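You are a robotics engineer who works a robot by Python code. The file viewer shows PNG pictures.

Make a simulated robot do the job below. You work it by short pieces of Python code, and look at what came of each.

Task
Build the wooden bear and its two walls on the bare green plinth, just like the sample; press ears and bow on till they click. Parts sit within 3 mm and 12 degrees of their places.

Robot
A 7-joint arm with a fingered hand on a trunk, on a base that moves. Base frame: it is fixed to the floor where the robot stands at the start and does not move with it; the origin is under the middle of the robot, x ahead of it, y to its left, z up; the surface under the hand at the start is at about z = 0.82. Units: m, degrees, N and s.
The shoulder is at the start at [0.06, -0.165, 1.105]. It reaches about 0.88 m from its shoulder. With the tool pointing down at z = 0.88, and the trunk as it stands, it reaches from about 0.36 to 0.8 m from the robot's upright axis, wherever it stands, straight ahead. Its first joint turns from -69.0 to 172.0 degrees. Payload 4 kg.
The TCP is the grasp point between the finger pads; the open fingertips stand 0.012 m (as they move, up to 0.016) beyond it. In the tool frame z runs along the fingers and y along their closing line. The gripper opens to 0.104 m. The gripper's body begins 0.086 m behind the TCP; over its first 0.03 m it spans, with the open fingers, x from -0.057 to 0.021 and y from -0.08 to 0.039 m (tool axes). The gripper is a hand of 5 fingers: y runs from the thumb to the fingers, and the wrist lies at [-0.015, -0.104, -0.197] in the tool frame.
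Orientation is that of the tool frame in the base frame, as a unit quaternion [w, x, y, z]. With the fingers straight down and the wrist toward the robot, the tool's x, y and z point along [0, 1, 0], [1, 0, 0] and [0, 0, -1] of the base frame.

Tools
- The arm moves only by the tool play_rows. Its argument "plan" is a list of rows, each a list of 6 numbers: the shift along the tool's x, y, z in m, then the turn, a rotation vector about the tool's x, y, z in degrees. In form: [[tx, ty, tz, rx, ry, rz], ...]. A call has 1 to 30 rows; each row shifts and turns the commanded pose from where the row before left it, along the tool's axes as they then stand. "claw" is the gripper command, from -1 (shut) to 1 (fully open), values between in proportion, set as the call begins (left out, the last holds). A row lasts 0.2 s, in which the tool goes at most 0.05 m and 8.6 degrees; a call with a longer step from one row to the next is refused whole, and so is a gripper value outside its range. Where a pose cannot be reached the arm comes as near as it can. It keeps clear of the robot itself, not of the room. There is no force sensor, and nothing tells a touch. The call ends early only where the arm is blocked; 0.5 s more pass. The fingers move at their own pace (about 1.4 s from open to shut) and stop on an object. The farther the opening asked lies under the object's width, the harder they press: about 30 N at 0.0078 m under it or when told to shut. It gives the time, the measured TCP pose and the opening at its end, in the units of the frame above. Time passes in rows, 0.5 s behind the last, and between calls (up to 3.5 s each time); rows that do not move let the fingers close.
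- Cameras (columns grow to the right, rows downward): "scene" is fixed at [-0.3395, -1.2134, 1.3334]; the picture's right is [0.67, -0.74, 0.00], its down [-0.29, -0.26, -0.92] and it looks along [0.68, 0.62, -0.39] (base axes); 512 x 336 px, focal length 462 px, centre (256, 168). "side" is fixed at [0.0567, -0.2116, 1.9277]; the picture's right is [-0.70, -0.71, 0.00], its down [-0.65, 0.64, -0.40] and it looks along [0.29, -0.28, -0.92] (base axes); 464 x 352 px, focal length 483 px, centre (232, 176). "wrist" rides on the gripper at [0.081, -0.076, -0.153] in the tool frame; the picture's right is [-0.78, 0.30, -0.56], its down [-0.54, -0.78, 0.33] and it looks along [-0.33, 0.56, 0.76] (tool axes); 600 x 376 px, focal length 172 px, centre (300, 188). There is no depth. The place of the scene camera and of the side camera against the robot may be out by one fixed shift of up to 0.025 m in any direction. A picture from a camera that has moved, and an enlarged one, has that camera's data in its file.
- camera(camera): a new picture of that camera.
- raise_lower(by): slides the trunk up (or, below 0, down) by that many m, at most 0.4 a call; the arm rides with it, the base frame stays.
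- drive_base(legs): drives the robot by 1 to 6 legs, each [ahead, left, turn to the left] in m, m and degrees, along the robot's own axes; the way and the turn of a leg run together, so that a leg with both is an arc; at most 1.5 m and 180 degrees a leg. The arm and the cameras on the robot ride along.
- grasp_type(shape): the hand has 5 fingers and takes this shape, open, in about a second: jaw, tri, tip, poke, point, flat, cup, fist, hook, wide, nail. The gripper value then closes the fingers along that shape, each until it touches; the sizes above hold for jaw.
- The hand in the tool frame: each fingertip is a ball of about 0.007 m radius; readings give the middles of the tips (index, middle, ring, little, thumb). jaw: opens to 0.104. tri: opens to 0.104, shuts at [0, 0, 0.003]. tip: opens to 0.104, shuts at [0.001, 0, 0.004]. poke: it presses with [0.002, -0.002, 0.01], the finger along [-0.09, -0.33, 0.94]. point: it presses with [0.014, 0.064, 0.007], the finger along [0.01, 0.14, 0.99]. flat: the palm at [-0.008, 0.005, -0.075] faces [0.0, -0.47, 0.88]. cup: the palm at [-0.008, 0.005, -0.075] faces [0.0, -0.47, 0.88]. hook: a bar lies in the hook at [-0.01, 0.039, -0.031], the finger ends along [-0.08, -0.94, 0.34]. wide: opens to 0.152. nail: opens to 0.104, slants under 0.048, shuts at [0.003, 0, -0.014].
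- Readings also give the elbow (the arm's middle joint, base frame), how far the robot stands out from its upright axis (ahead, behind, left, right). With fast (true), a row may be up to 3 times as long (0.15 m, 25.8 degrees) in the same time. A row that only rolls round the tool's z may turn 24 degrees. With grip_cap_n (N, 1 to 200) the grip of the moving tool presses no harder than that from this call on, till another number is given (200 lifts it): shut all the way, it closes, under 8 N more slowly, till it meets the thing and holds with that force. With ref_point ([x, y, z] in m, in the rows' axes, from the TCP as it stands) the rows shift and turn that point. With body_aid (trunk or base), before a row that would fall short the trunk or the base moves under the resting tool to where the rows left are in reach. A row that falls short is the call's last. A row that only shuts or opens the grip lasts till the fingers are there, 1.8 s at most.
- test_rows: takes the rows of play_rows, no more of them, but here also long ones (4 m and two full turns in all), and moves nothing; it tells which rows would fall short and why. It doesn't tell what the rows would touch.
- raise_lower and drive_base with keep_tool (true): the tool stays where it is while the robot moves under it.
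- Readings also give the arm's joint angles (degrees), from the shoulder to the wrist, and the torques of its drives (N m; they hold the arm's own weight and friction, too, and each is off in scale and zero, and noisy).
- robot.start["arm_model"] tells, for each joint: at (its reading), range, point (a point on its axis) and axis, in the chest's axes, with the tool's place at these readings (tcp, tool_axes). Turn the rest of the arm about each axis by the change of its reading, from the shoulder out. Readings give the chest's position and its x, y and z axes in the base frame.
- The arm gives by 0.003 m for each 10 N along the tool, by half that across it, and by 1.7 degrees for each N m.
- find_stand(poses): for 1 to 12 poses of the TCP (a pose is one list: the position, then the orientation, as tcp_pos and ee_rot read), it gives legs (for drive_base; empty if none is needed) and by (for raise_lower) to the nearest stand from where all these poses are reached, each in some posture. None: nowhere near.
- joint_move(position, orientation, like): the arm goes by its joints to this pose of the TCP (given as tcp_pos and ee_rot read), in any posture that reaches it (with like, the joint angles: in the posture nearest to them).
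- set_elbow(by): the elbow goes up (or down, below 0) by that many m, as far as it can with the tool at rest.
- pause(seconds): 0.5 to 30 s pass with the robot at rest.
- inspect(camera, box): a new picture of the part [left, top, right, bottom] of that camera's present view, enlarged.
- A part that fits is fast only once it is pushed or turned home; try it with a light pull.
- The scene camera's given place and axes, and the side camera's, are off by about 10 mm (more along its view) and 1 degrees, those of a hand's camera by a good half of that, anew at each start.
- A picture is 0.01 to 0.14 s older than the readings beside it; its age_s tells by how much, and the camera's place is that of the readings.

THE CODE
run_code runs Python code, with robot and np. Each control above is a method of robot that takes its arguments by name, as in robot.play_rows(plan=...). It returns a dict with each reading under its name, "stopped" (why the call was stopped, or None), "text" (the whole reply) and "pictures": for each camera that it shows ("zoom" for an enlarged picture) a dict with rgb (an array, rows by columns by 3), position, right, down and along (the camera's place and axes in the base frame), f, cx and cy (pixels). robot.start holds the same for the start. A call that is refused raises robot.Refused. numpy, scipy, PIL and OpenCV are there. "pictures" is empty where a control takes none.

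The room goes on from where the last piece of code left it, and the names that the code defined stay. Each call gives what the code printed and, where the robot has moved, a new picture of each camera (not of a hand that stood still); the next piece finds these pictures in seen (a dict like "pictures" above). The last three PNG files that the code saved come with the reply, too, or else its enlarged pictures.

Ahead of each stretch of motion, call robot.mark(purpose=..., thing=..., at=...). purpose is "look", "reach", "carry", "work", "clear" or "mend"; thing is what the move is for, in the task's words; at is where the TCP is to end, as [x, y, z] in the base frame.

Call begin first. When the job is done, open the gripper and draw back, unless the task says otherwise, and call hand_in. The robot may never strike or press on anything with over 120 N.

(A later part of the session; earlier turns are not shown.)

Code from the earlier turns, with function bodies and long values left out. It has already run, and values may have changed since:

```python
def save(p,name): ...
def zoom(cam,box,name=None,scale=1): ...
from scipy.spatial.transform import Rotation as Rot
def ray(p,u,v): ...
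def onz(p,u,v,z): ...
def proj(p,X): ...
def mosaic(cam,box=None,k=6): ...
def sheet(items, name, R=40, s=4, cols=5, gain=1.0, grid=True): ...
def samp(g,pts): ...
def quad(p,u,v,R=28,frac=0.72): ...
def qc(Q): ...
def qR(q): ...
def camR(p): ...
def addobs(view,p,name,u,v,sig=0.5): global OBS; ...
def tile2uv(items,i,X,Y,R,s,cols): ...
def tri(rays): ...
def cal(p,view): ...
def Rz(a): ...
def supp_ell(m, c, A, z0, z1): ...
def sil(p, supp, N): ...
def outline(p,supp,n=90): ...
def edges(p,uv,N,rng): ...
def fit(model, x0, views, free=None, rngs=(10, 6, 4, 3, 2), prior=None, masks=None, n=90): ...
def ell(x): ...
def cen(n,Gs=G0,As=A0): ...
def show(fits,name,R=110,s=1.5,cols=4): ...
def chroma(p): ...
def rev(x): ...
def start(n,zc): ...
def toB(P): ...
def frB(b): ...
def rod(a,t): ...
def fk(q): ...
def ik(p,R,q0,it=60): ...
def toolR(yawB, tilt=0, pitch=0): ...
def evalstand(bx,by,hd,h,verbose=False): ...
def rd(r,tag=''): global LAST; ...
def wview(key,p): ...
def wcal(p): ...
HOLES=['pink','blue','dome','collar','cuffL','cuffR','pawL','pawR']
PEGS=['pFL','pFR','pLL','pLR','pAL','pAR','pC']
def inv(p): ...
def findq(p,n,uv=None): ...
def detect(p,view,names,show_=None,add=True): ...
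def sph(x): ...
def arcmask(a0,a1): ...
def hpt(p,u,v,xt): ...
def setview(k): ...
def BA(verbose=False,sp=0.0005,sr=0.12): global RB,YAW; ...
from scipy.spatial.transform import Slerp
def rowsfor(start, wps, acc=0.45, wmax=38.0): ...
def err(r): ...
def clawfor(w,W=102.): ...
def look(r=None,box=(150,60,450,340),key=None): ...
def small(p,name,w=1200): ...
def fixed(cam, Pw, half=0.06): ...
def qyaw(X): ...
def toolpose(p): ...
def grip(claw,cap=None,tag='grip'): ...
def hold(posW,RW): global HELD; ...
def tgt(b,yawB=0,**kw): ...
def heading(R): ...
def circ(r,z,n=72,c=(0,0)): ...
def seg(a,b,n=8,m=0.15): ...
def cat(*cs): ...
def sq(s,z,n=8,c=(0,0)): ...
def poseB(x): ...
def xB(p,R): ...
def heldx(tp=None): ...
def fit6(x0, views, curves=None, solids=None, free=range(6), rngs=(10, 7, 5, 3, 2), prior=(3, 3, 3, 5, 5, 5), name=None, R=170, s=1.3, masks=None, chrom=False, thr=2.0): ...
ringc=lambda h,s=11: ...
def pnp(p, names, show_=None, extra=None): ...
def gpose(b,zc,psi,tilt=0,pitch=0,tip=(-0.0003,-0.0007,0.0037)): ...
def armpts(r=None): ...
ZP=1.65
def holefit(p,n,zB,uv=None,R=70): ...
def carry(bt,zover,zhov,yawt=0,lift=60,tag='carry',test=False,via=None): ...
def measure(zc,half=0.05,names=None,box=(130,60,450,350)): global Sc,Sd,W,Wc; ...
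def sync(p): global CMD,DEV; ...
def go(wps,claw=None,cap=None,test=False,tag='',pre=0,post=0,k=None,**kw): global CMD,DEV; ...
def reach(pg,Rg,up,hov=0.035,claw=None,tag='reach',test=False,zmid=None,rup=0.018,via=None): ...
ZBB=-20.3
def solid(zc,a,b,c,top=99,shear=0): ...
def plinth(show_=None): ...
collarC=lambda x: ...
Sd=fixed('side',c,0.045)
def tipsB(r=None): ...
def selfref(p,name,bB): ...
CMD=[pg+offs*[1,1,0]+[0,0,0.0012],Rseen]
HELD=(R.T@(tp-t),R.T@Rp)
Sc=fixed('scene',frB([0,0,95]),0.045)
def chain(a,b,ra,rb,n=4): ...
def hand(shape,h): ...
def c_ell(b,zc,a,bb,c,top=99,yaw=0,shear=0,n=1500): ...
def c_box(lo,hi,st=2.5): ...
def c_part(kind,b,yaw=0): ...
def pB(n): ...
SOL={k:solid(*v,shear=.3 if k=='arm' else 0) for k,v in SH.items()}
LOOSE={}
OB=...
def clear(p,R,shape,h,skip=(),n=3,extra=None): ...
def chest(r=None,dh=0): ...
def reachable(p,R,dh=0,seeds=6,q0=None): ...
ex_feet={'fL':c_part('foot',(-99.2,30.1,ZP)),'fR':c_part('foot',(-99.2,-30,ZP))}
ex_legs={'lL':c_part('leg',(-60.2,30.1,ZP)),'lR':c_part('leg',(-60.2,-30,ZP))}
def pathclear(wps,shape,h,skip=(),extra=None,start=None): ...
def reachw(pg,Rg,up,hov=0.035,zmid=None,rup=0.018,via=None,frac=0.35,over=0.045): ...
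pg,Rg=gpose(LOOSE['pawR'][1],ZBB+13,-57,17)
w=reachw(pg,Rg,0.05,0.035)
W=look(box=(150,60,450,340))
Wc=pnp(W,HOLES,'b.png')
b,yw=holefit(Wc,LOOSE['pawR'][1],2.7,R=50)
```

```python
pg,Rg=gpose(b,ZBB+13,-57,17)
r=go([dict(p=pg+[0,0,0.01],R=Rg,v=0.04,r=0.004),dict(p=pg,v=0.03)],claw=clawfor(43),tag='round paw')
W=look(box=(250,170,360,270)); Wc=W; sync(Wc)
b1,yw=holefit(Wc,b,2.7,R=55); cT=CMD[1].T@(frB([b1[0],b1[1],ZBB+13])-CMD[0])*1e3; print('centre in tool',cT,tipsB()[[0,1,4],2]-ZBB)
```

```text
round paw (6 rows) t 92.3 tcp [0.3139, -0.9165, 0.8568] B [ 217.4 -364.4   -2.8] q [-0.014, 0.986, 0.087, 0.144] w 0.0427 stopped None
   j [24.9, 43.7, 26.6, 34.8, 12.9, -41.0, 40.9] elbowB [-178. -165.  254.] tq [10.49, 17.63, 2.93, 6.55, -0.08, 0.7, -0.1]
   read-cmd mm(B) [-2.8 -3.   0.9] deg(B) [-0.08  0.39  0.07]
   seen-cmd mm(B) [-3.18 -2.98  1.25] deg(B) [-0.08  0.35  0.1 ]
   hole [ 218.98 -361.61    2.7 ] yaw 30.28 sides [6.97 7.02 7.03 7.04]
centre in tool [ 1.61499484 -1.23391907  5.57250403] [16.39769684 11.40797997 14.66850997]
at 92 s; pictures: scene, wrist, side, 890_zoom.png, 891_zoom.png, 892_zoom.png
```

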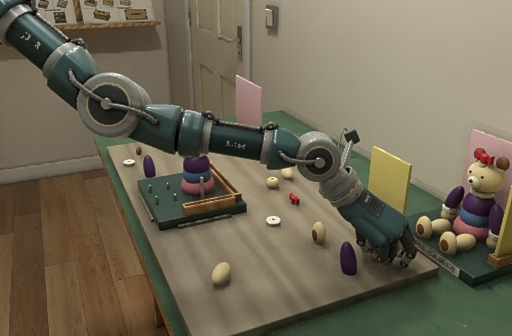

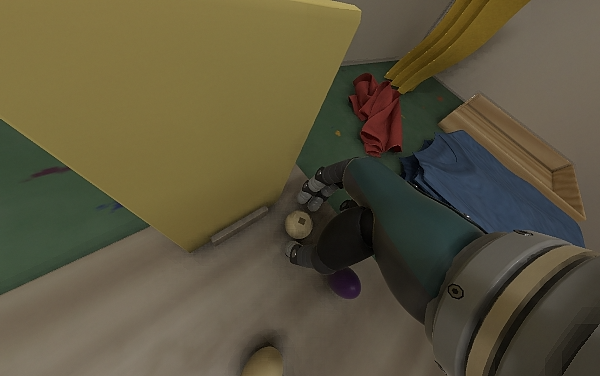

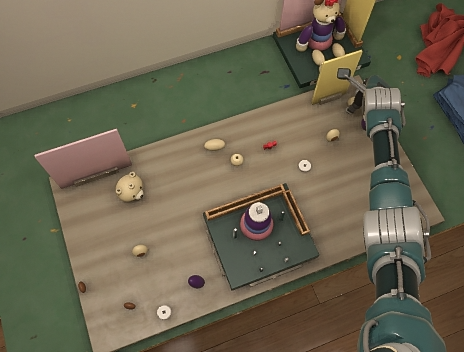

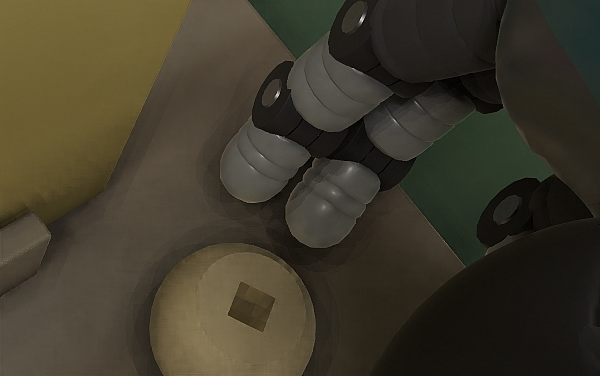

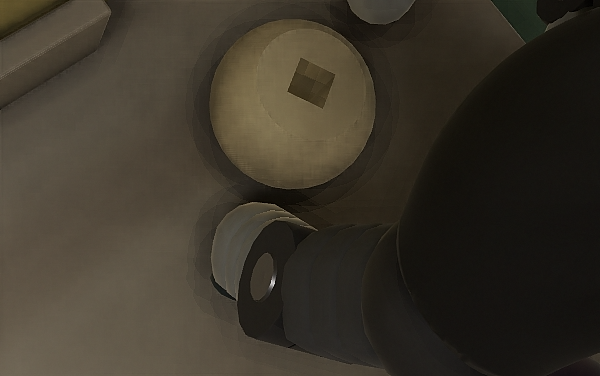

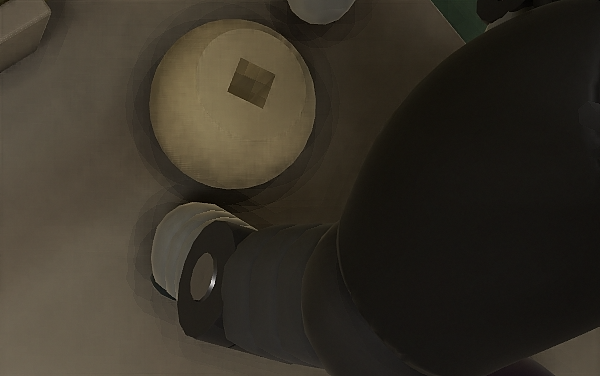

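```python
r=go([dict(p=CMD[0]+CMD[1]@((cT-[-0.3,-0.7,3.7])*1e-3))],tag='trim',k=0)
def shut(cap,n=4):
    r=robot.play_rows(plan=[[0]*6]*n,claw=-1,grip_cap_n=cap); rd(r,'shut'); err(r); print('   tips',(np.array(r['fingertips'])*1e3).round(1)[[0,1,4]].tolist()); return r
r=shut(7,3)
W=look(box=(250,170,360,270)); Wc=W; sync(Wc)
b1,yw=holefit(Wc,b1,2.7,R=55)
pawC=lambda x:cat(circ(x[6],23.0,48),sq(7,23.0))
x=fit6([b1[0],b1[1],ZBB,0,0,yw,10],[Wc],curves=pawC,solids=[SOL['paw']],free=[0,1,2,3,4,5,6],rngs=(8,5,3,2),name='a.png',prior=(3,3,.3,1,1,3)); rpaw=x[6]
hold(*poseB(x)); print(HELD[0]*1e3); HOLES.remove('pawR'); OB.pop('pawR');
```

```text
trim (1 rows) t 92.8 tcp [0.3188, -0.9136, 0.8566] B [ 220.8 -359.8   -3. ] q [-0.014, 0.985, 0.087, 0.146] w 0.0427 stopped None
   j [25.6, 43.6, 26.2, 34.0, 12.5, -40.6, 41.0] elbowB [-177. -163.  253.] tq [11.17, 17.3, 2.39, 5.72, -0.18, 0.79, -0.13]
   read-cmd mm(B) [2.1 2.9 0.7] deg(B) [ 0.12 -0.17 -0.03]
shut t 94.7 tcp [0.3185, -0.9135, 0.8566] B [ 220.5 -359.8   -3. ] q [-0.014, 0.985, 0.087, 0.146] w 0.0221 stopped None
   j [25.6, 43.6, 26.3, 34.0, 12.5, -40.6, 41.0] elbowB [-173. -166.  255.] tq [10.19, 17.61, 2.53, 5.77, -0.09, 0.75, -0.23]
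   read-cmd mm(B) [1.8 2.8 0.7] deg(B) [ 0.12 -0.17 -0.03]
   tips [[9.2, 18.3, 4.4], [-8.2, 18.1, 3.6], [0.1, -21.6, 2.7]]
   seen-cmd mm(B) [ 1.42  1.6  -0.23] deg(B) [ 0.07 -0.06  0.02]
   hole [ 220.31 -360.76    2.7 ] yaw 30.62 sides [7.01 7.08 7.03 7.05]
   fit [219.79, -360.79, -19.27, -1.35, 1.18, 30.26, 10.19] sd [0.05, 0.1, 0.17, 0.16, 0.15, 0.68, 0.02] inl [(72, 75), (77, 80)]
[-4.58894108 -0.3458964  14.67065651]
at 95 s; pictures: scene, wrist, side, a.png
```

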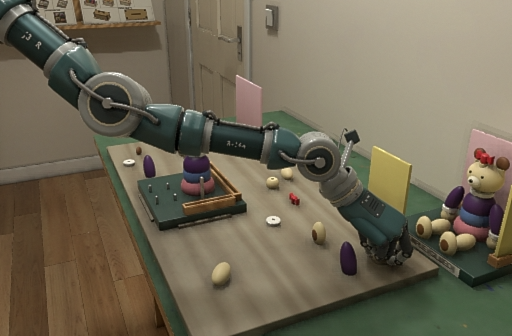

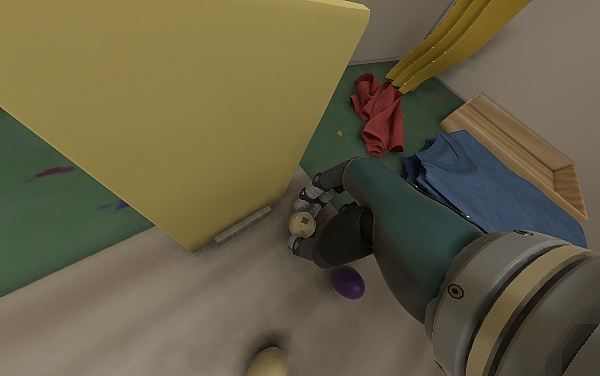

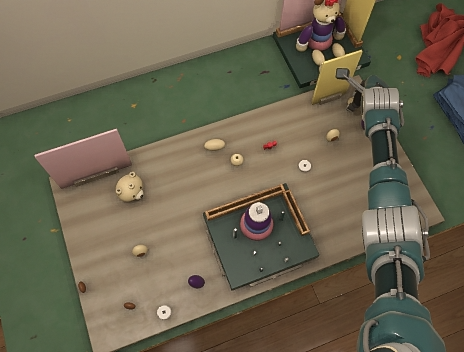

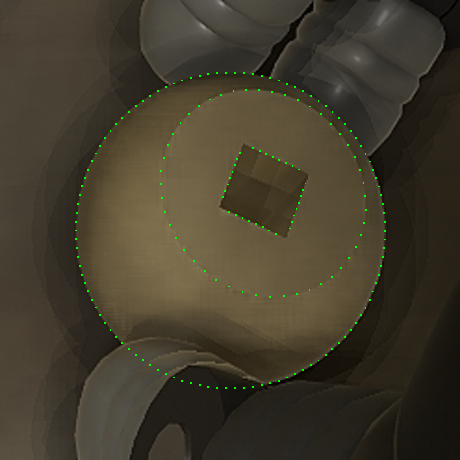

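```python
x[5]-=90; hold(*poseB(x))
def carryw(bt,zover,zhov,yawt=0,lift=60,via=None,back=75,dirn=None):
    x0=heldx(); b0=x0[:3]; y0=x0[5]; bt=np.array(bt,float); d=bt-b0[:2]; L=np.linalg.norm(d)
    mid=bt-(d/L if dirn is None else np.array(dirn))*min(back,L*0.45)
    return [tgt([b0[0],b0[1],lift],y0,r=0.05)]+(via or [])+[tgt([mid[0],mid[1],zover+3],yawt+(y0-yawt)*0.15,r=0.05),tgt([bt[0],bt[1],zover],yawt,r=0.01),tgt([bt[0],bt[1],zhov],yawt,v=0.06)]
AR=pB('pAR')[:2]; AL=pB('pAL')[:2]
w=carryw(AR,78,63); pathclear(w,'tri',20); go(w,test=True)
T_=tgt([*AR,ZP]); print(heading(T_['R']),clear(T_['p'],T_['R'],'tri',25,skip=('plinth',)))
robot.mark(purpose='carry',thing='paw',at=T_['p'].tolist())
r=go(w,tag='carry paw',post=1)
x=measure(11,0.035)
x=fit6(np.r_[x,rpaw],[Wc,Sc,Sd],curves=pawC,solids=[SOL['paw']],name='a.png'); small(Wc,'b.png')
```

```text
path [('board', (2.6, np.float64(0.0))), ('body', (13.4, np.float64(13.0))), ('yw', (14.1, np.float64(0.0))), ('pAR', (16.1, np.float64(13.0))), ('armR', (24.4, np.float64(0.0)))]
13 rows: every row is in reach
2.879548322727627 [(4.2, 'body', [9, 25, 4]), (9.0, 'slotB', [-9, 38, -8]), (9.8, 'slotS', [-9, 38, -8])]
carry paw (14 rows) t 98.7 tcp [0.2265, -0.5463, 0.9344] B [ -7.5 -57.6  74.8] q [-0.095, 0.809, 0.566, 0.128] w 0.0229 stopped None
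   j [-25.4, 27.6, 32.5, 118.8, 47.1, -66.4, 14.1] elbowB [-417. -186.  190.] tq [2.03, 9.76, 5.57, 5.33, 0.24, 0.87, -0.15]
   read-cmd mm(B) [ 0.  -1.3 -3.5] deg(B) [-0.14 -0.13  0.12]
   pnp ['pFL', 'pFR', 'pLL', 'pLR', 'pAL'] shift [0.02 0.41 1.09] [-0.   -0.05  0.03] res px 0.28
   seen-cmd mm(B) [-0.86 -0.61 -2.64] deg(B) [-0.08 -0.05  0.1 ]
   held [-8.840e+00 -5.659e+01  6.036e+01 -8.000e-02 -5.000e-02  1.000e-01]
   fit [-8.39, -56.9, 60.63, 0.03, 1.44, -1.15, 10.19] sd [0.05, 0.04, 0.03, 0.12, 0.13, 0.7] inl [(80, 80), (70, 76), (78, 79), (80, 88), (78, 80), (76, 86)]
at 99 s; pictures: scene, wrist, side, a.png, b.png
```

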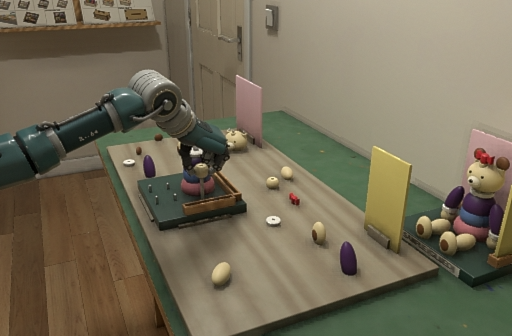

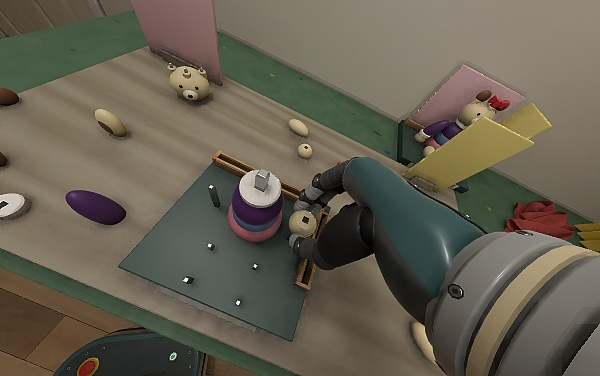

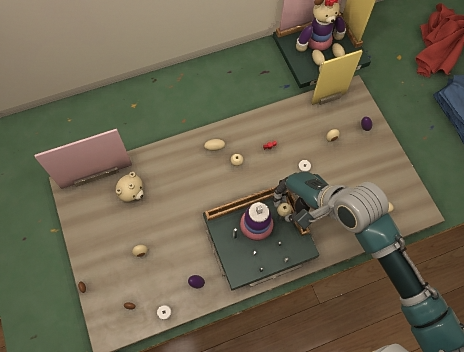

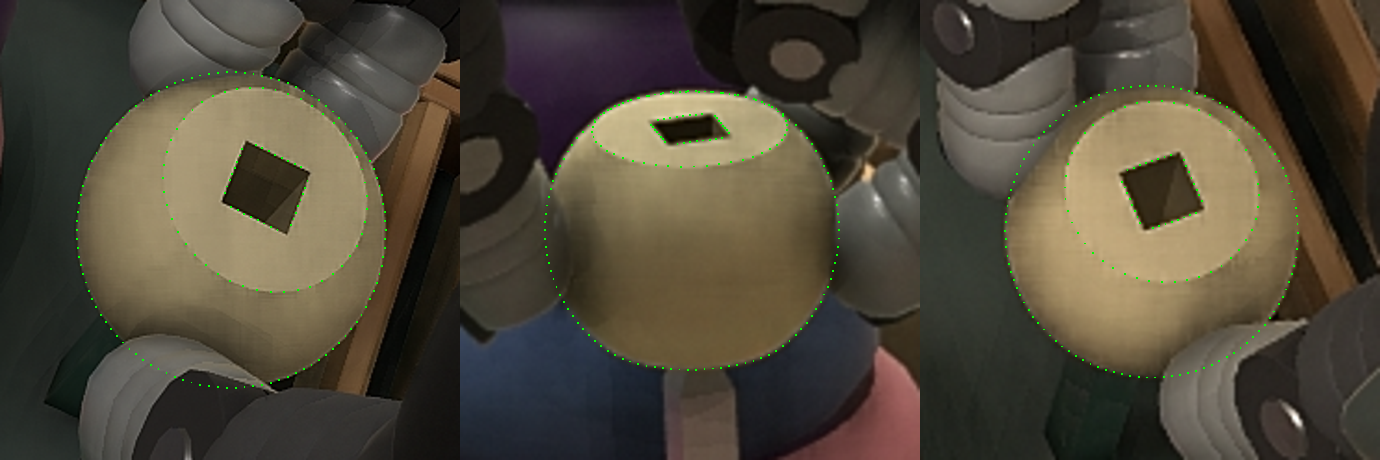

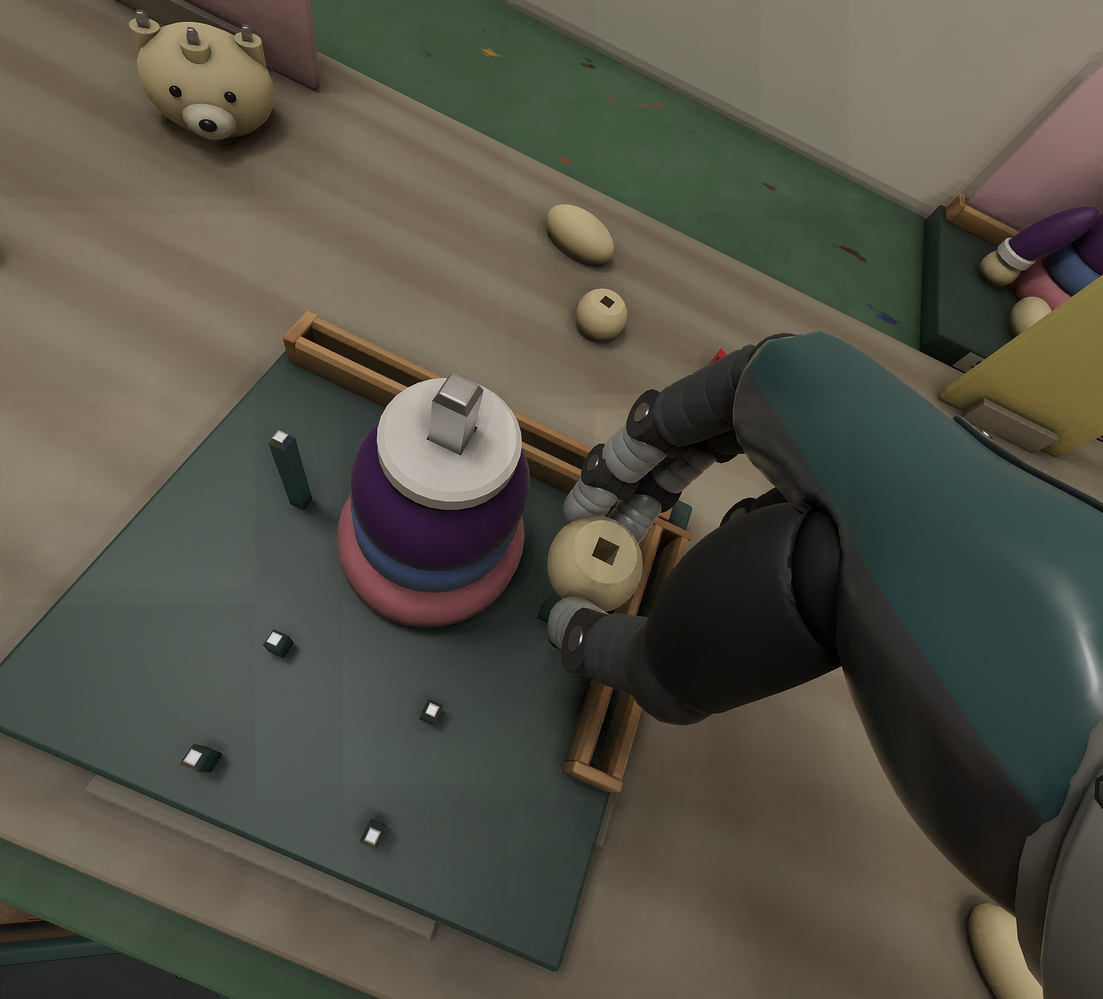

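```python
hold(*poseB(x)); print(AR)
def seatw(bt,ztop,zseat,yaw=0,v=0.07):
    z0=heldx()[2]; w=[tgt([*bt,min(z0-0.5,ztop+1.5)],yaw,v=0.012,r=0.001),tgt([*bt,ztop-5],yaw,v=0.018,r=0.002)]
    if ztop-5-zseat>14: w.append(tgt([*bt,zseat+8],yaw,v=v,r=0.003))
    return w+[tgt([*bt,zseat],yaw,v=0.03)]
r=go(seatw(AR,56.9,ZP+0.2),tag='seat paw',k=0.3)
x=measure(11,0.035)
x=fit6(np.r_[x,rpaw],[Wc,Sc,Sd],curves=lambda x:circ(rpaw,23,48),solids=[SOL['paw']],free=range(5),name='a.png')
```

```text
[ -7.98796672 -55.96413237]
seat paw (9 rows) t 100.8 tcp [0.2261, -0.5453, 0.8774] B [ -8.2 -56.8  17.8] q [-0.086, 0.802, 0.576, 0.136] w 0.0229 stopped None
   j [-25.9, 24.2, 28.6, 111.0, 46.9, -56.4, 6.1] elbowB [-431. -172.  182.] tq [2.33, 9.37, 4.93, 5.29, 0.27, 0.64, -0.16]
   read-cmd mm(B) [ 0.1 -0.9  0.9] deg(B) [ 0.2  -0.2   0.03]
   pnp ['pFL', 'pFR', 'pLL', 'pLR', 'pAL', 'pAR'] shift [ 0.26  0.4  -0.43] [0.01 0.01 0.  ] res px 0.31
   seen-cmd mm(B) [-0.13 -0.28 -0.07] deg(B) [ 0.14 -0.22  0.04]
   held [-8.060e+00 -5.621e+01  1.780e+00  1.400e-01 -2.200e-01  4.000e-02]
   fit [-8.17, -56.15, 2.44, -0.02, -0.33, 0.04, 10.19] sd [0.06, 0.05, 0.04, 0.16, 0.2] inl [(41, 42), (65, 73), (32, 41), (46, 69), (39, 43), (74, 85)]
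at 101 s; pictures: scene, wrist, side, a.png
```

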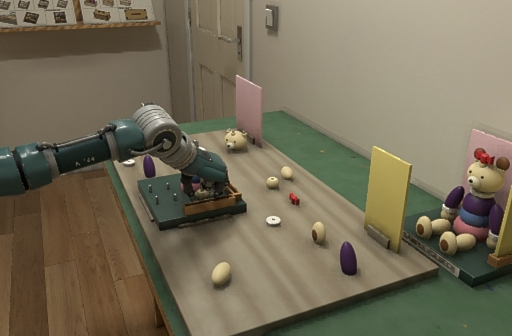

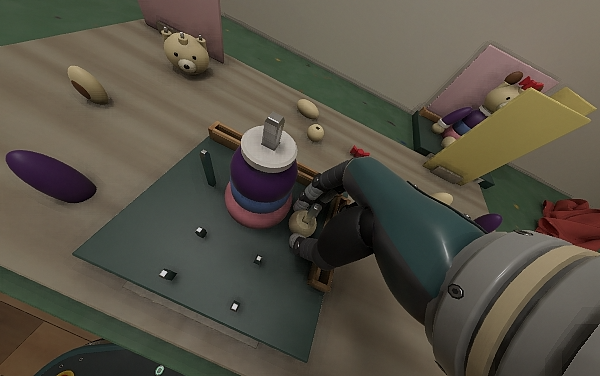

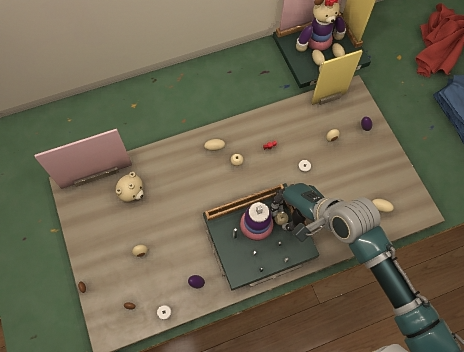

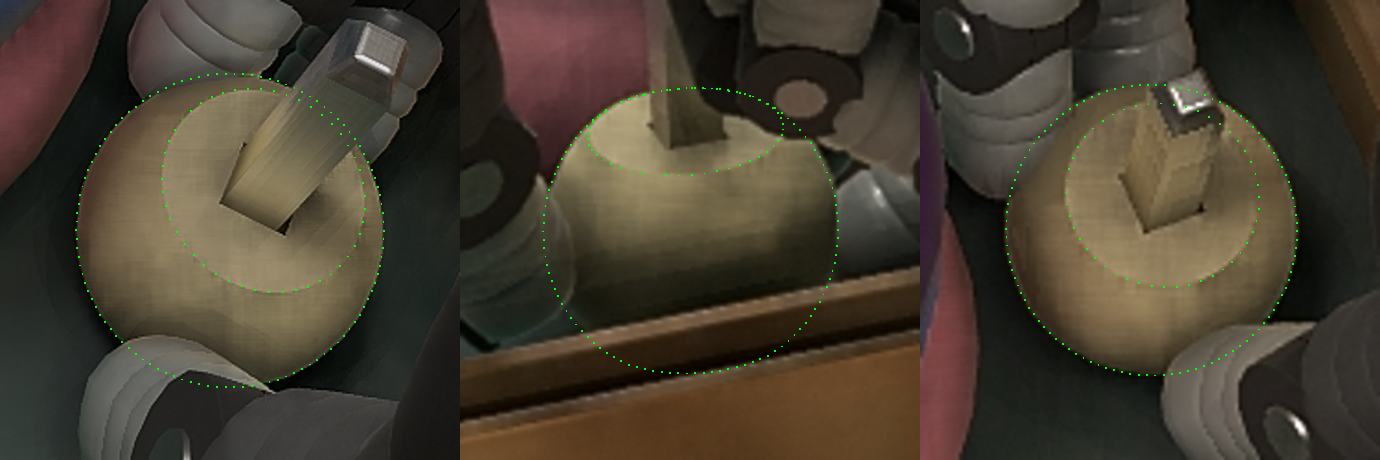

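```python
robot.mark(purpose='clear',thing='paw',at=(CMD[0]+[0,0,0.065]).tolist())
r=grip(clawfor(38),tag='open')
OB['PawR']=c_part('paw',(*AR,ZP))
pg,Rg=gpose(LOOSE['pawL'][1],ZBB+11.8,68.5,0)
w=reachw(pg,Rg,0.075,0.03,frac=0.2); pathclear(w,'tri',27); go(w,test=True)
robot.mark(purpose='reach',thing='paw',at=pg.tolist())
r=go(w,tag='hover paw')
W=look(box=(150,60,450,340)); Wc=pnp(W,HOLES+PEGS); sync(Wc); small(Wc,'a.png')
b,yw=holefit(Wc,LOOSE['pawL'][1],2.7,R=50)
```

```text
open t 102.3 tcp [0.2257, -0.5455, 0.8773] B [ -8.5 -57.1  17.7] q [-0.085, 0.802, 0.576, 0.135] w 0.0394 stopped None
   j [-25.9, 24.2, 28.7, 111.1, 46.9, -56.4, 6.0] elbowB [-431. -171.  182.] tq [2.42, 9.48, 5.09, 5.35, 0.25, 0.78, -0.16]
   read-cmd mm(B) [-0.1 -1.   0.9] deg(B) [-0.09 -0.01 -0.02]
   tips [[8.5, 25.5, 4.1], [-8.7, 26.7, 3.6], [-25.3, -6.9, -57.7], [-37.3, -7.9, -65.1], [-0.9, -28.2, 2.8]]
   path [('plinth', (1.8, np.float64(0.0))), ('body', (3.9, np.float64(0.0))), ('PawR', (4.1, np.float64(0.0))), ('slotB', (8.4, np.float64(0.0))), ('pAR', (14.0, np.float64(2.4)))]
14 rows: every row is in reach
hover paw (14 rows) t 106.1 tcp [0.4084, -0.5828, 0.8844] B [174.3 -20.2  24.8] q [-0.001, 0.378, 0.926, -0.001] w 0.0394 stopped None
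   j [26.3, 42.4, -6.6, 59.1, 74.0, -72.1, -67.1] elbowB [-174. -147.  249.] tq [13.19, 13.45, 5.77, 4.84, 0.63, 0.21, -0.07]
   read-cmd mm(B) [-0.7 -0.8 -0.4] deg(B) [-0.12  0.11  0.05]
   pnp [] shift [0. 0. 0.] [0. 0. 0.] res px None
   seen-cmd mm(B) [-1.18 -0.86 -0.19] deg(B) [-0.18  0.11  0.12]
   hole [173.85 -19.83   2.7 ] yaw -12.29 sides [6.93 6.96 6.99 6.94]
at 106 s; pictures: scene, wrist, side, a.png
```

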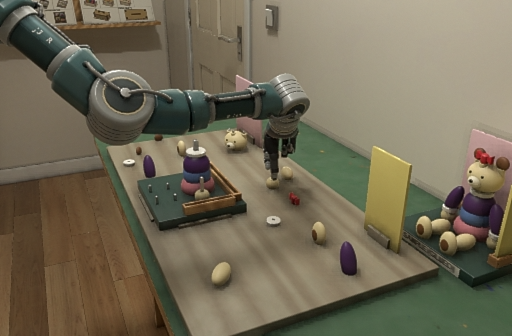

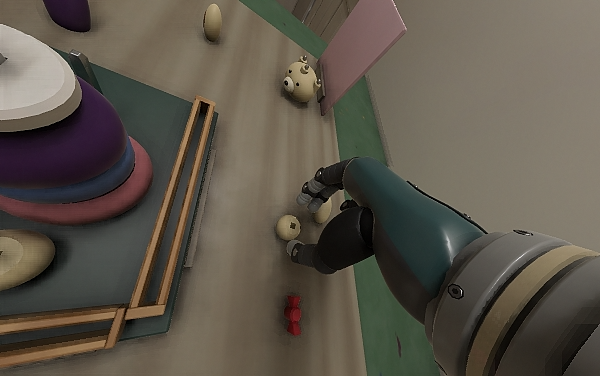

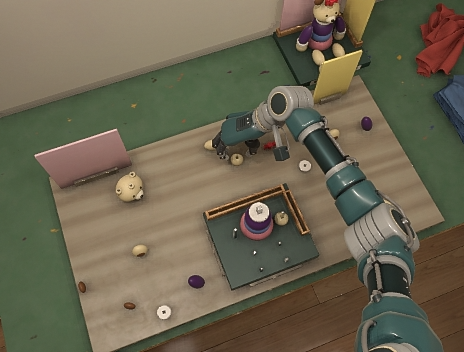

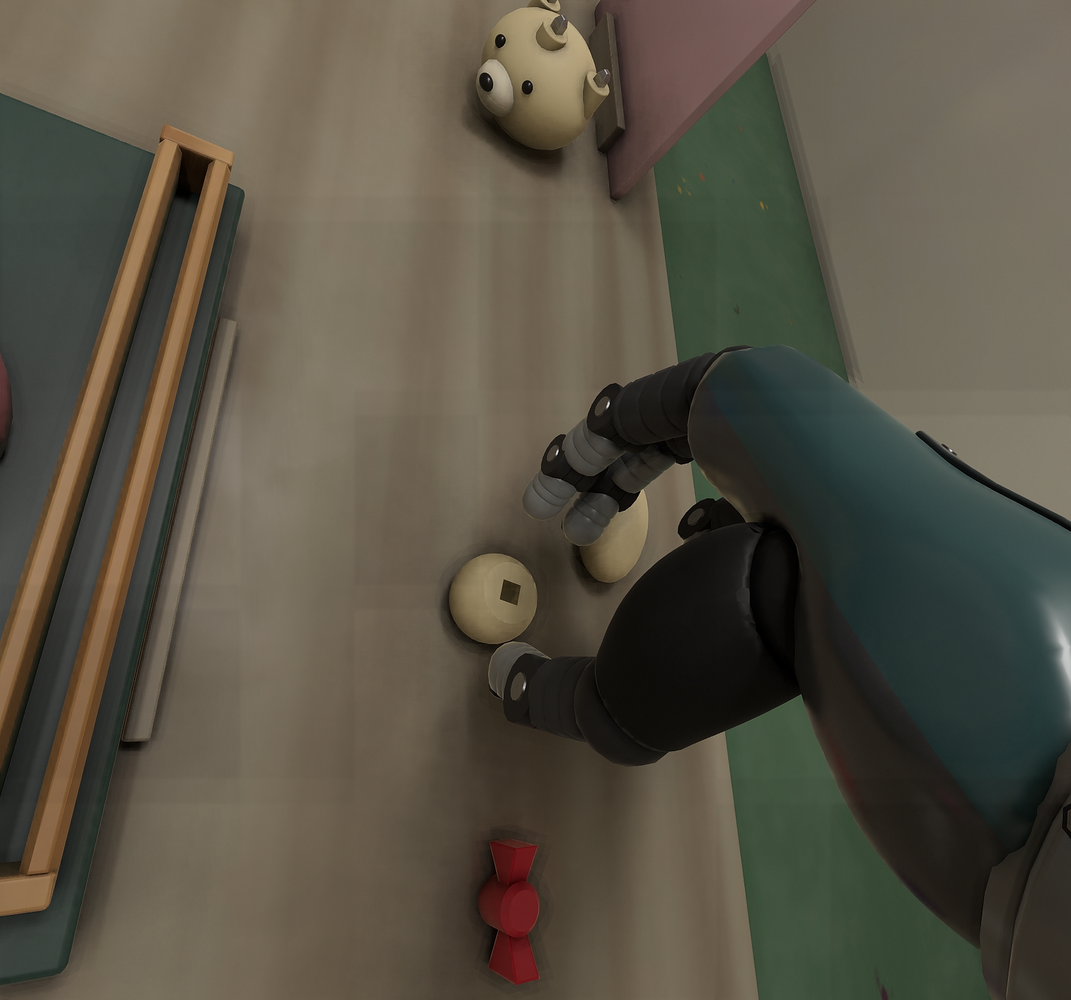

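```python
def descend(pg,Rg,claw=None,tag='descend',v=0.06):
    return go([dict(p=pg+[0,0,0.009],R=Rg,v=v,r=0.004),dict(p=pg,v=0.03)],claw=claw,tag=tag)
def trim(cT,want,tol=1.3):
    d=np.array(cT)-np.array(want); print('   off in tool',d.round(2))
    if np.abs(d).max()>tol: go([dict(p=CMD[0]+CMD[1]@(d*0.8e-3))],tag='trim',k=0)
pg,Rg=gpose(b,ZBB+11.8,68,0)
r=descend(pg,Rg)
W=look(box=(250,170,360,270)); Wc=W; sync(Wc)
b1,yw=holefit(Wc,b,2.7,R=55); trim(CMD[1].T@(frB([b1[0],b1[1],ZBB+11.8])-CMD[0])*1e3,[-0.3,-0.7,3.7])
r=shut(7,3)
W=look(box=(250,170,360,270)); Wc=W; sync(Wc)
b1,yw=holefit(Wc,b1,2.7,R=55); Sd=fixed('side',frB(b1),0.03)
x=fit6([b1[0],b1[1],ZBB,0,0,yw,rpaw],[Wc,Sd],curves=pawC,solids=[SOL['paw']],rngs=(8,5,3,2),name='a.png',prior=(3,3,1,2,2,3))
x[5]-=90; hold(*poseB(x)); print(HELD[0]*1e3); HOLES.remove('pawL'); OB.pop('pawL')
x0=heldx(); T_=tgt([*AL,ZP]); print(heading(T_['R']),clear(T_['p'],T_['R'],'tri',25,skip=('plinth',)))
w=[tgt([x0[0],x0[1],55],x0[5],r=0.05),tgt([95,65,95],-45,r=0.06),tgt([15,80,82],-5,r=0.02),tgt([*AL,77],0,r=0.01),tgt([*AL,64],0,v=0.06)]
pathclear(w,'tri',20); go(w+[tgt([*AL,ZP])],test=True)
```

```text
descend (4 rows) t 107.5 tcp [0.4087, -0.582, 0.8533] B [174.2 -19.4  -6.3] q [0.001, 0.382, 0.924, 0.001] w 0.0394 stopped None
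   j [26.2, 40.3, -6.7, 54.4, 73.9, -69.0, -71.1] elbowB [-173. -138.  240.] tq [14.37, 12.43, 5.14, 4.5, 0.53, 0.26, -0.14]
   read-cmd mm(B) [ 0.4 -0.3 -1.5] deg(B) [ 0.12 -0.11  0.04]
   seen-cmd mm(B) [-0.23 -0.1  -1.44] deg(B) [ 0.17 -0.19  0.08]
   hole [173.56 -19.71   2.7 ] yaw -12.19 sides [6.9  6.95 6.95 6.89]
   off in tool [ 0.15  0.17 -1.44]
trim (1 rows) t 107.9 tcp [0.4094, -0.583, 0.8565] B [175.3 -20.   -3.1] q [0.001, 0.382, 0.924, 0.001] w 0.0394 stopped None
   j [26.3, 40.3, -6.7, 54.5, 73.9, -69.1, -71.0] elbowB [-173. -138.  240.] tq [13.76, 13.19, 5.26, 5.22, 0.64, 0.13, -0.06]
   read-cmd mm(B) [ 1.7 -1.   2. ] deg(B) [-0.05  0.07 -0.05]
shut t 109.8 tcp [0.4093, -0.5831, 0.8566] B [175.2 -20.2  -3. ] q [0.001, 0.382, 0.924, 0.001] w 0.0239 stopped None
   j [26.3, 40.3, -6.7, 54.5, 73.9, -69.2, -71.0] elbowB [-173. -138.  240.] tq [13.72, 12.74, 5.19, 4.82, 0.61, 0.17, -0.11]
   read-cmd mm(B) [ 1.7 -1.1  2.1] deg(B) [-0.05  0.07 -0.05]
   tips [[9.2, 19.4, 3.8], [-9.0, 18.1, 4.3], [0.3, -19.6, 2.9]]
   seen-cmd mm(B) [ 1.45 -1.32  1.54] deg(B) [-0.08 -0.03 -0.02]
   hole [174.3  -19.65   2.7 ] yaw -9.69 sides [7.04 6.94 6.99 6.98]
   fit [174.7, -19.28, -20.92, 0.45, 0.06, -9.43, 10.19] sd [0.07, 0.06, 0.08, 0.18, 0.14, 0.71] inl [(66, 72), (75, 82), (69, 72), (72, 85)]
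[ 0.71148106  0.80587402 17.36835974]
167.49435569443156 [(8.9, 'body', [0, -25, 3]), (14.3, 'pAL', [-27, 0, -35]), (17.0, 'slotB', [0, -35, -17])]
   path [('board', (5.5, np.float64(0.0))), ('leg2', (15.4, np.float64(0.0))), ('body', (19.1, np.float64(18.0))), ('pAL', (19.6, np.float64(18.0))), ('pC', (36.8, np.float64(18.0)))]
21 rows: every row is in reach
at 110 s; pictures: scene, wrist, side, a.png
```

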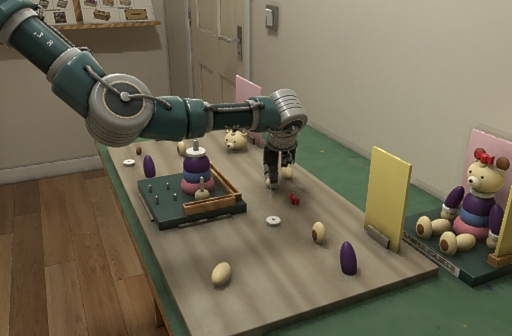

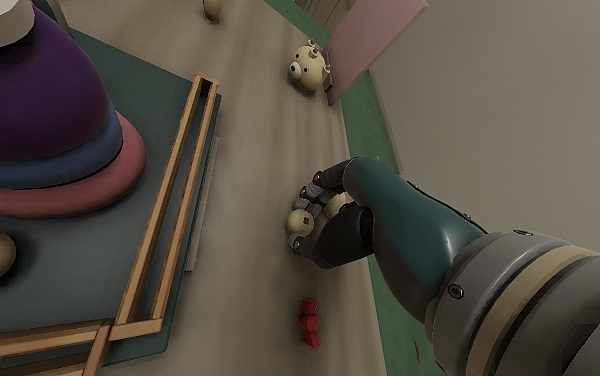

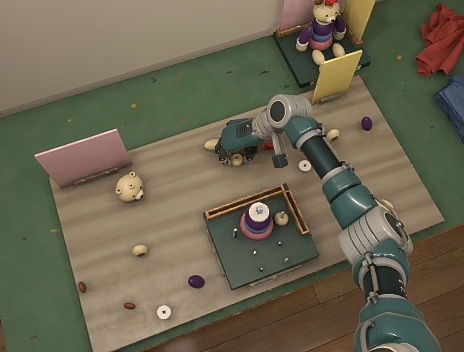

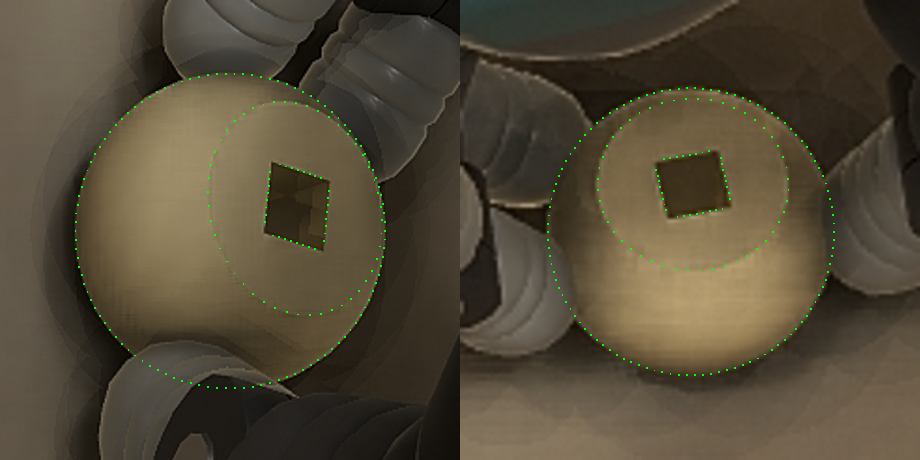

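```python
robot.mark(purpose='carry',thing='paw',at=T_['p'].tolist())
r=go(w,tag='carry paw',post=1)
x=measure(11,0.035)
x=fit6(np.r_[x,rpaw],[Wc,Sc,Sd],curves=pawC,solids=[SOL['paw']],name='a.png'); small(Wc,'b.png')
```

```text
carry paw (19 rows) t 113.9 tcp [0.2708, -0.4388, 0.9398] B [-8.6 58.7 80.2] q [0.005, -0.454, 0.891, -0.001] w 0.0231 stopped None
   j [41.6, 53.4, -51.0, 86.2, 95.9, -103.2, -117.4] elbowB [-137. -174.  315.] tq [13.35, 9.57, 7.51, 2.87, 0.62, -0.38, -0.05]
   read-cmd mm(B) [-1.5  2.3 -1.1] deg(B) [ 0.04 -0.14 -0.54]
   pnp ['pFR', 'pLR', 'pC'] shift [0.8  0.04 0.56] [-0.01 -0.09 -0.04] res px 0.17
   seen-cmd mm(B) [-0.31  1.9  -0.44] deg(B) [ 0.03 -0.18 -0.3 ]
   held [-8.220e+00  5.792e+01  6.356e+01  3.000e-02 -1.800e-01 -3.000e-01]
   fit [-7.99, 57.9, 64.16, 0.51, 0.54, 0.14, 10.19] sd [0.06, 0.06, 0.04, 0.15, 0.16, 0.81] inl [(70, 79), (72, 79), (74, 78), (55, 68), (8, 9), (12, 20)]
at 114 s; pictures: scene, wrist, side, a.png, b.png
```

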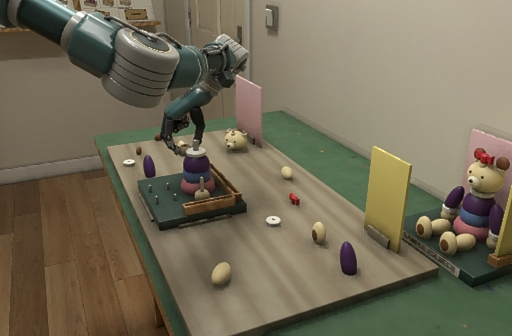

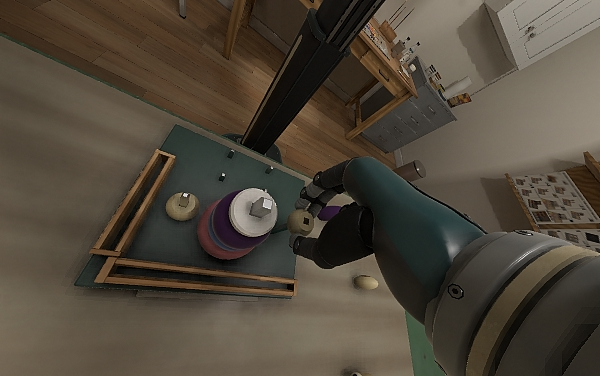

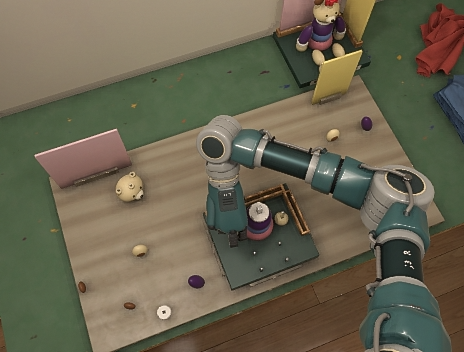

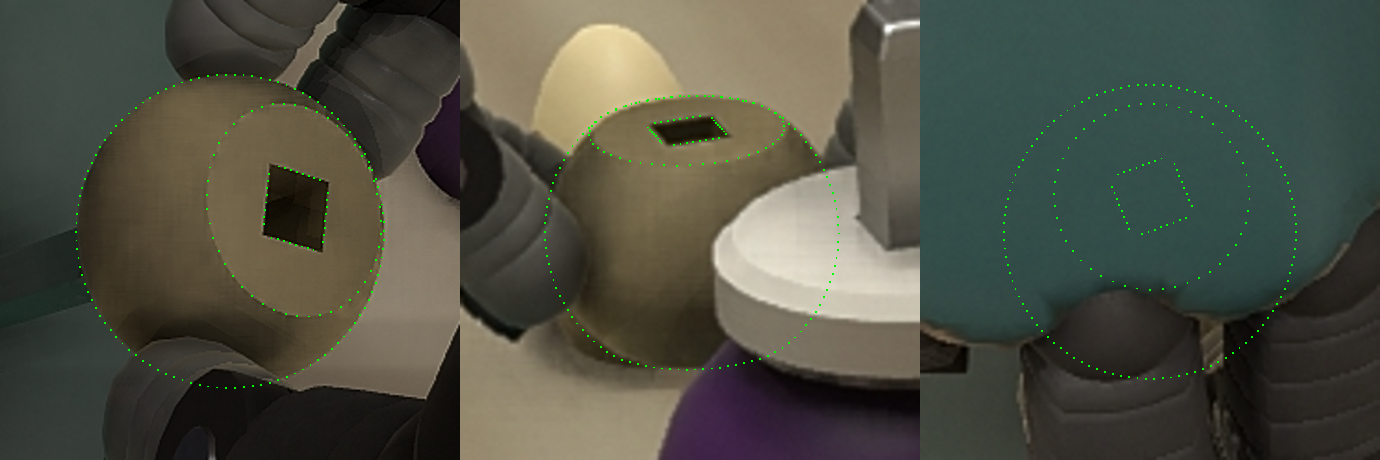

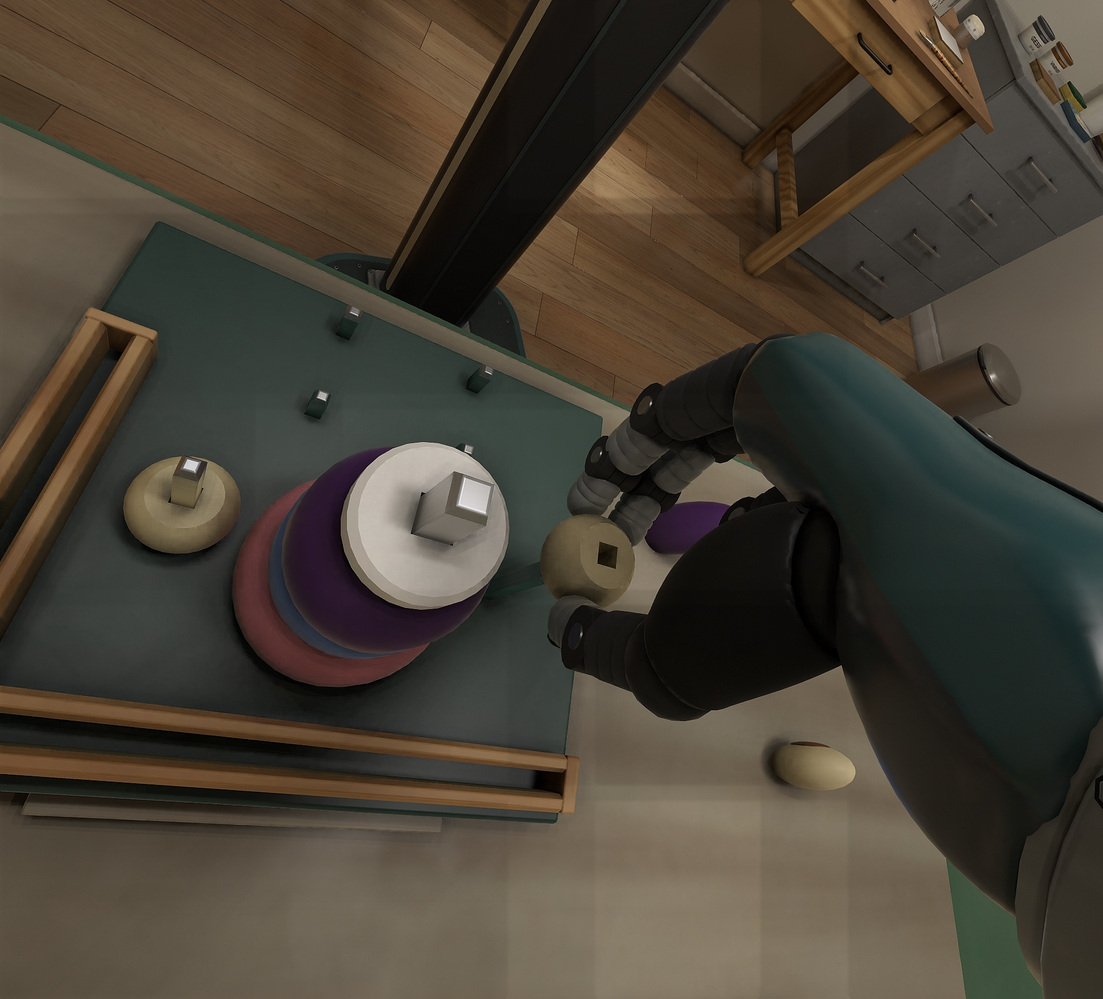

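```python
hold(*poseB(x)); print(AL)
r=go([tgt([*AL,60.0],v=0.02)],tag='centre paw',k=0.5)
x=measure(11,0.035)
x=fit6(np.r_[x,rpaw],[Wc,Sc],curves=pawC,solids=[SOL['paw']],name='a.png')
```

```text
[-7.96250375 56.00893842]
centre paw (2 rows) t 114.6 tcp [0.271, -0.4404, 0.9351] B [-7.8 57.3 75.5] q [0.002, -0.455, 0.89, -0.006] w 0.0231 stopped None
   j [41.5, 53.2, -51.3, 85.8, 95.1, -103.0, -117.5] elbowB [-137. -171.  313.] tq [13.98, 8.67, 7.27, 2.36, 0.55, -0.43, -0.11]
   read-cmd mm(B) [-0.2  0.7 -1.2] deg(B) [-0.1   0.36  0.06]
   pnp ['pFR', 'pLR', 'pC'] shift [0.96 0.2  0.29] [ 0.   -0.03 -0.01] res px 0.13
   seen-cmd mm(B) [ 0.52  0.36 -0.33] deg(B) [-0.09  0.41  0.16]
   held [-7.55 56.34 59.67 -0.09  0.41  0.16]
   fit [-7.56, 56.33, 59.63, -0.2, 0.37, 0.33, 10.19] sd [0.05, 0.06, 0.04, 0.15, 0.15, 0.77] inl [(67, 78), (69, 78), (72, 76), (54, 69)]
at 115 s; pictures: scene, wrist, side, a.png
```

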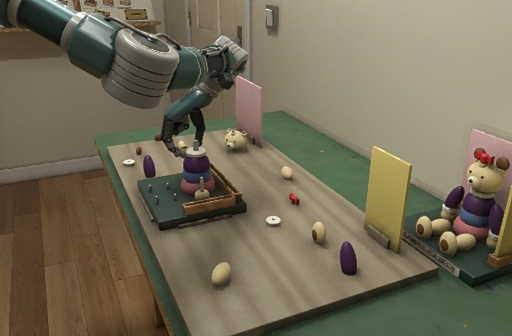

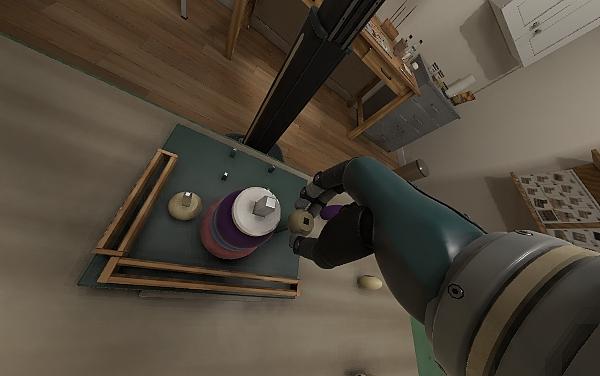

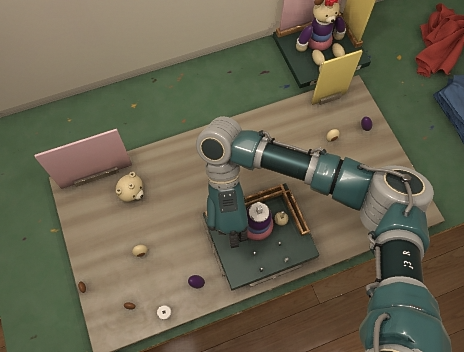

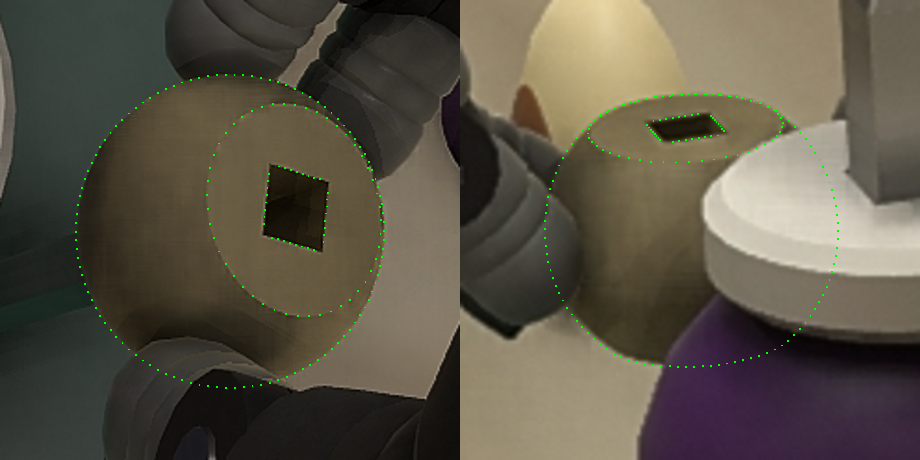

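```python
hold(*poseB(x))
r=go(seatw(AL,56.9,ZP+0.2),tag='seat paw',k=0.2)
x=measure(11,0.035)
x=fit6(np.r_[x,rpaw],[Wc],curves=lambda x:circ(rpaw,23,48),solids=[SOL['paw']],free=range(3),name='a.png'); small(Wc,'b.png')
```

```text
seat paw (8 rows) t 116.7 tcp [0.2708, -0.4411, 0.8796] B [-7.7 56.6 20. ] q [0.007, -0.452, 0.892, -0.006] w 0.0231 stopped None
   j [38.2, 50.1, -52.8, 79.8, 91.2, -98.0, -122.6] elbowB [-145. -158.  290.] tq [13.71, 8.52, 7.17, 2.24, 0.29, -0.27, -0.2]
   read-cmd mm(B) [-0.2  0.   1.4] deg(B) [ 0.23 -0.05 -0.18]
   pnp ['pC'] shift [1.16 0.43 0.05] [-0.02  0.01  0.  ] res px 0.03
   seen-cmd mm(B) [0.3  0.41 1.37] deg(B) [ 0.22 -0.1  -0.22]
   held [-7.64 56.49  3.22  0.22 -0.1  -0.22]
   fit [-6.92, 54.12, 6.52, 0.22, -0.1, -0.22, 10.19] sd [0.13, 0.31, 0.43] inl [(14, 18), (25, 34)]
at 117 s; pictures: scene, wrist, side, a.png, b.png
```

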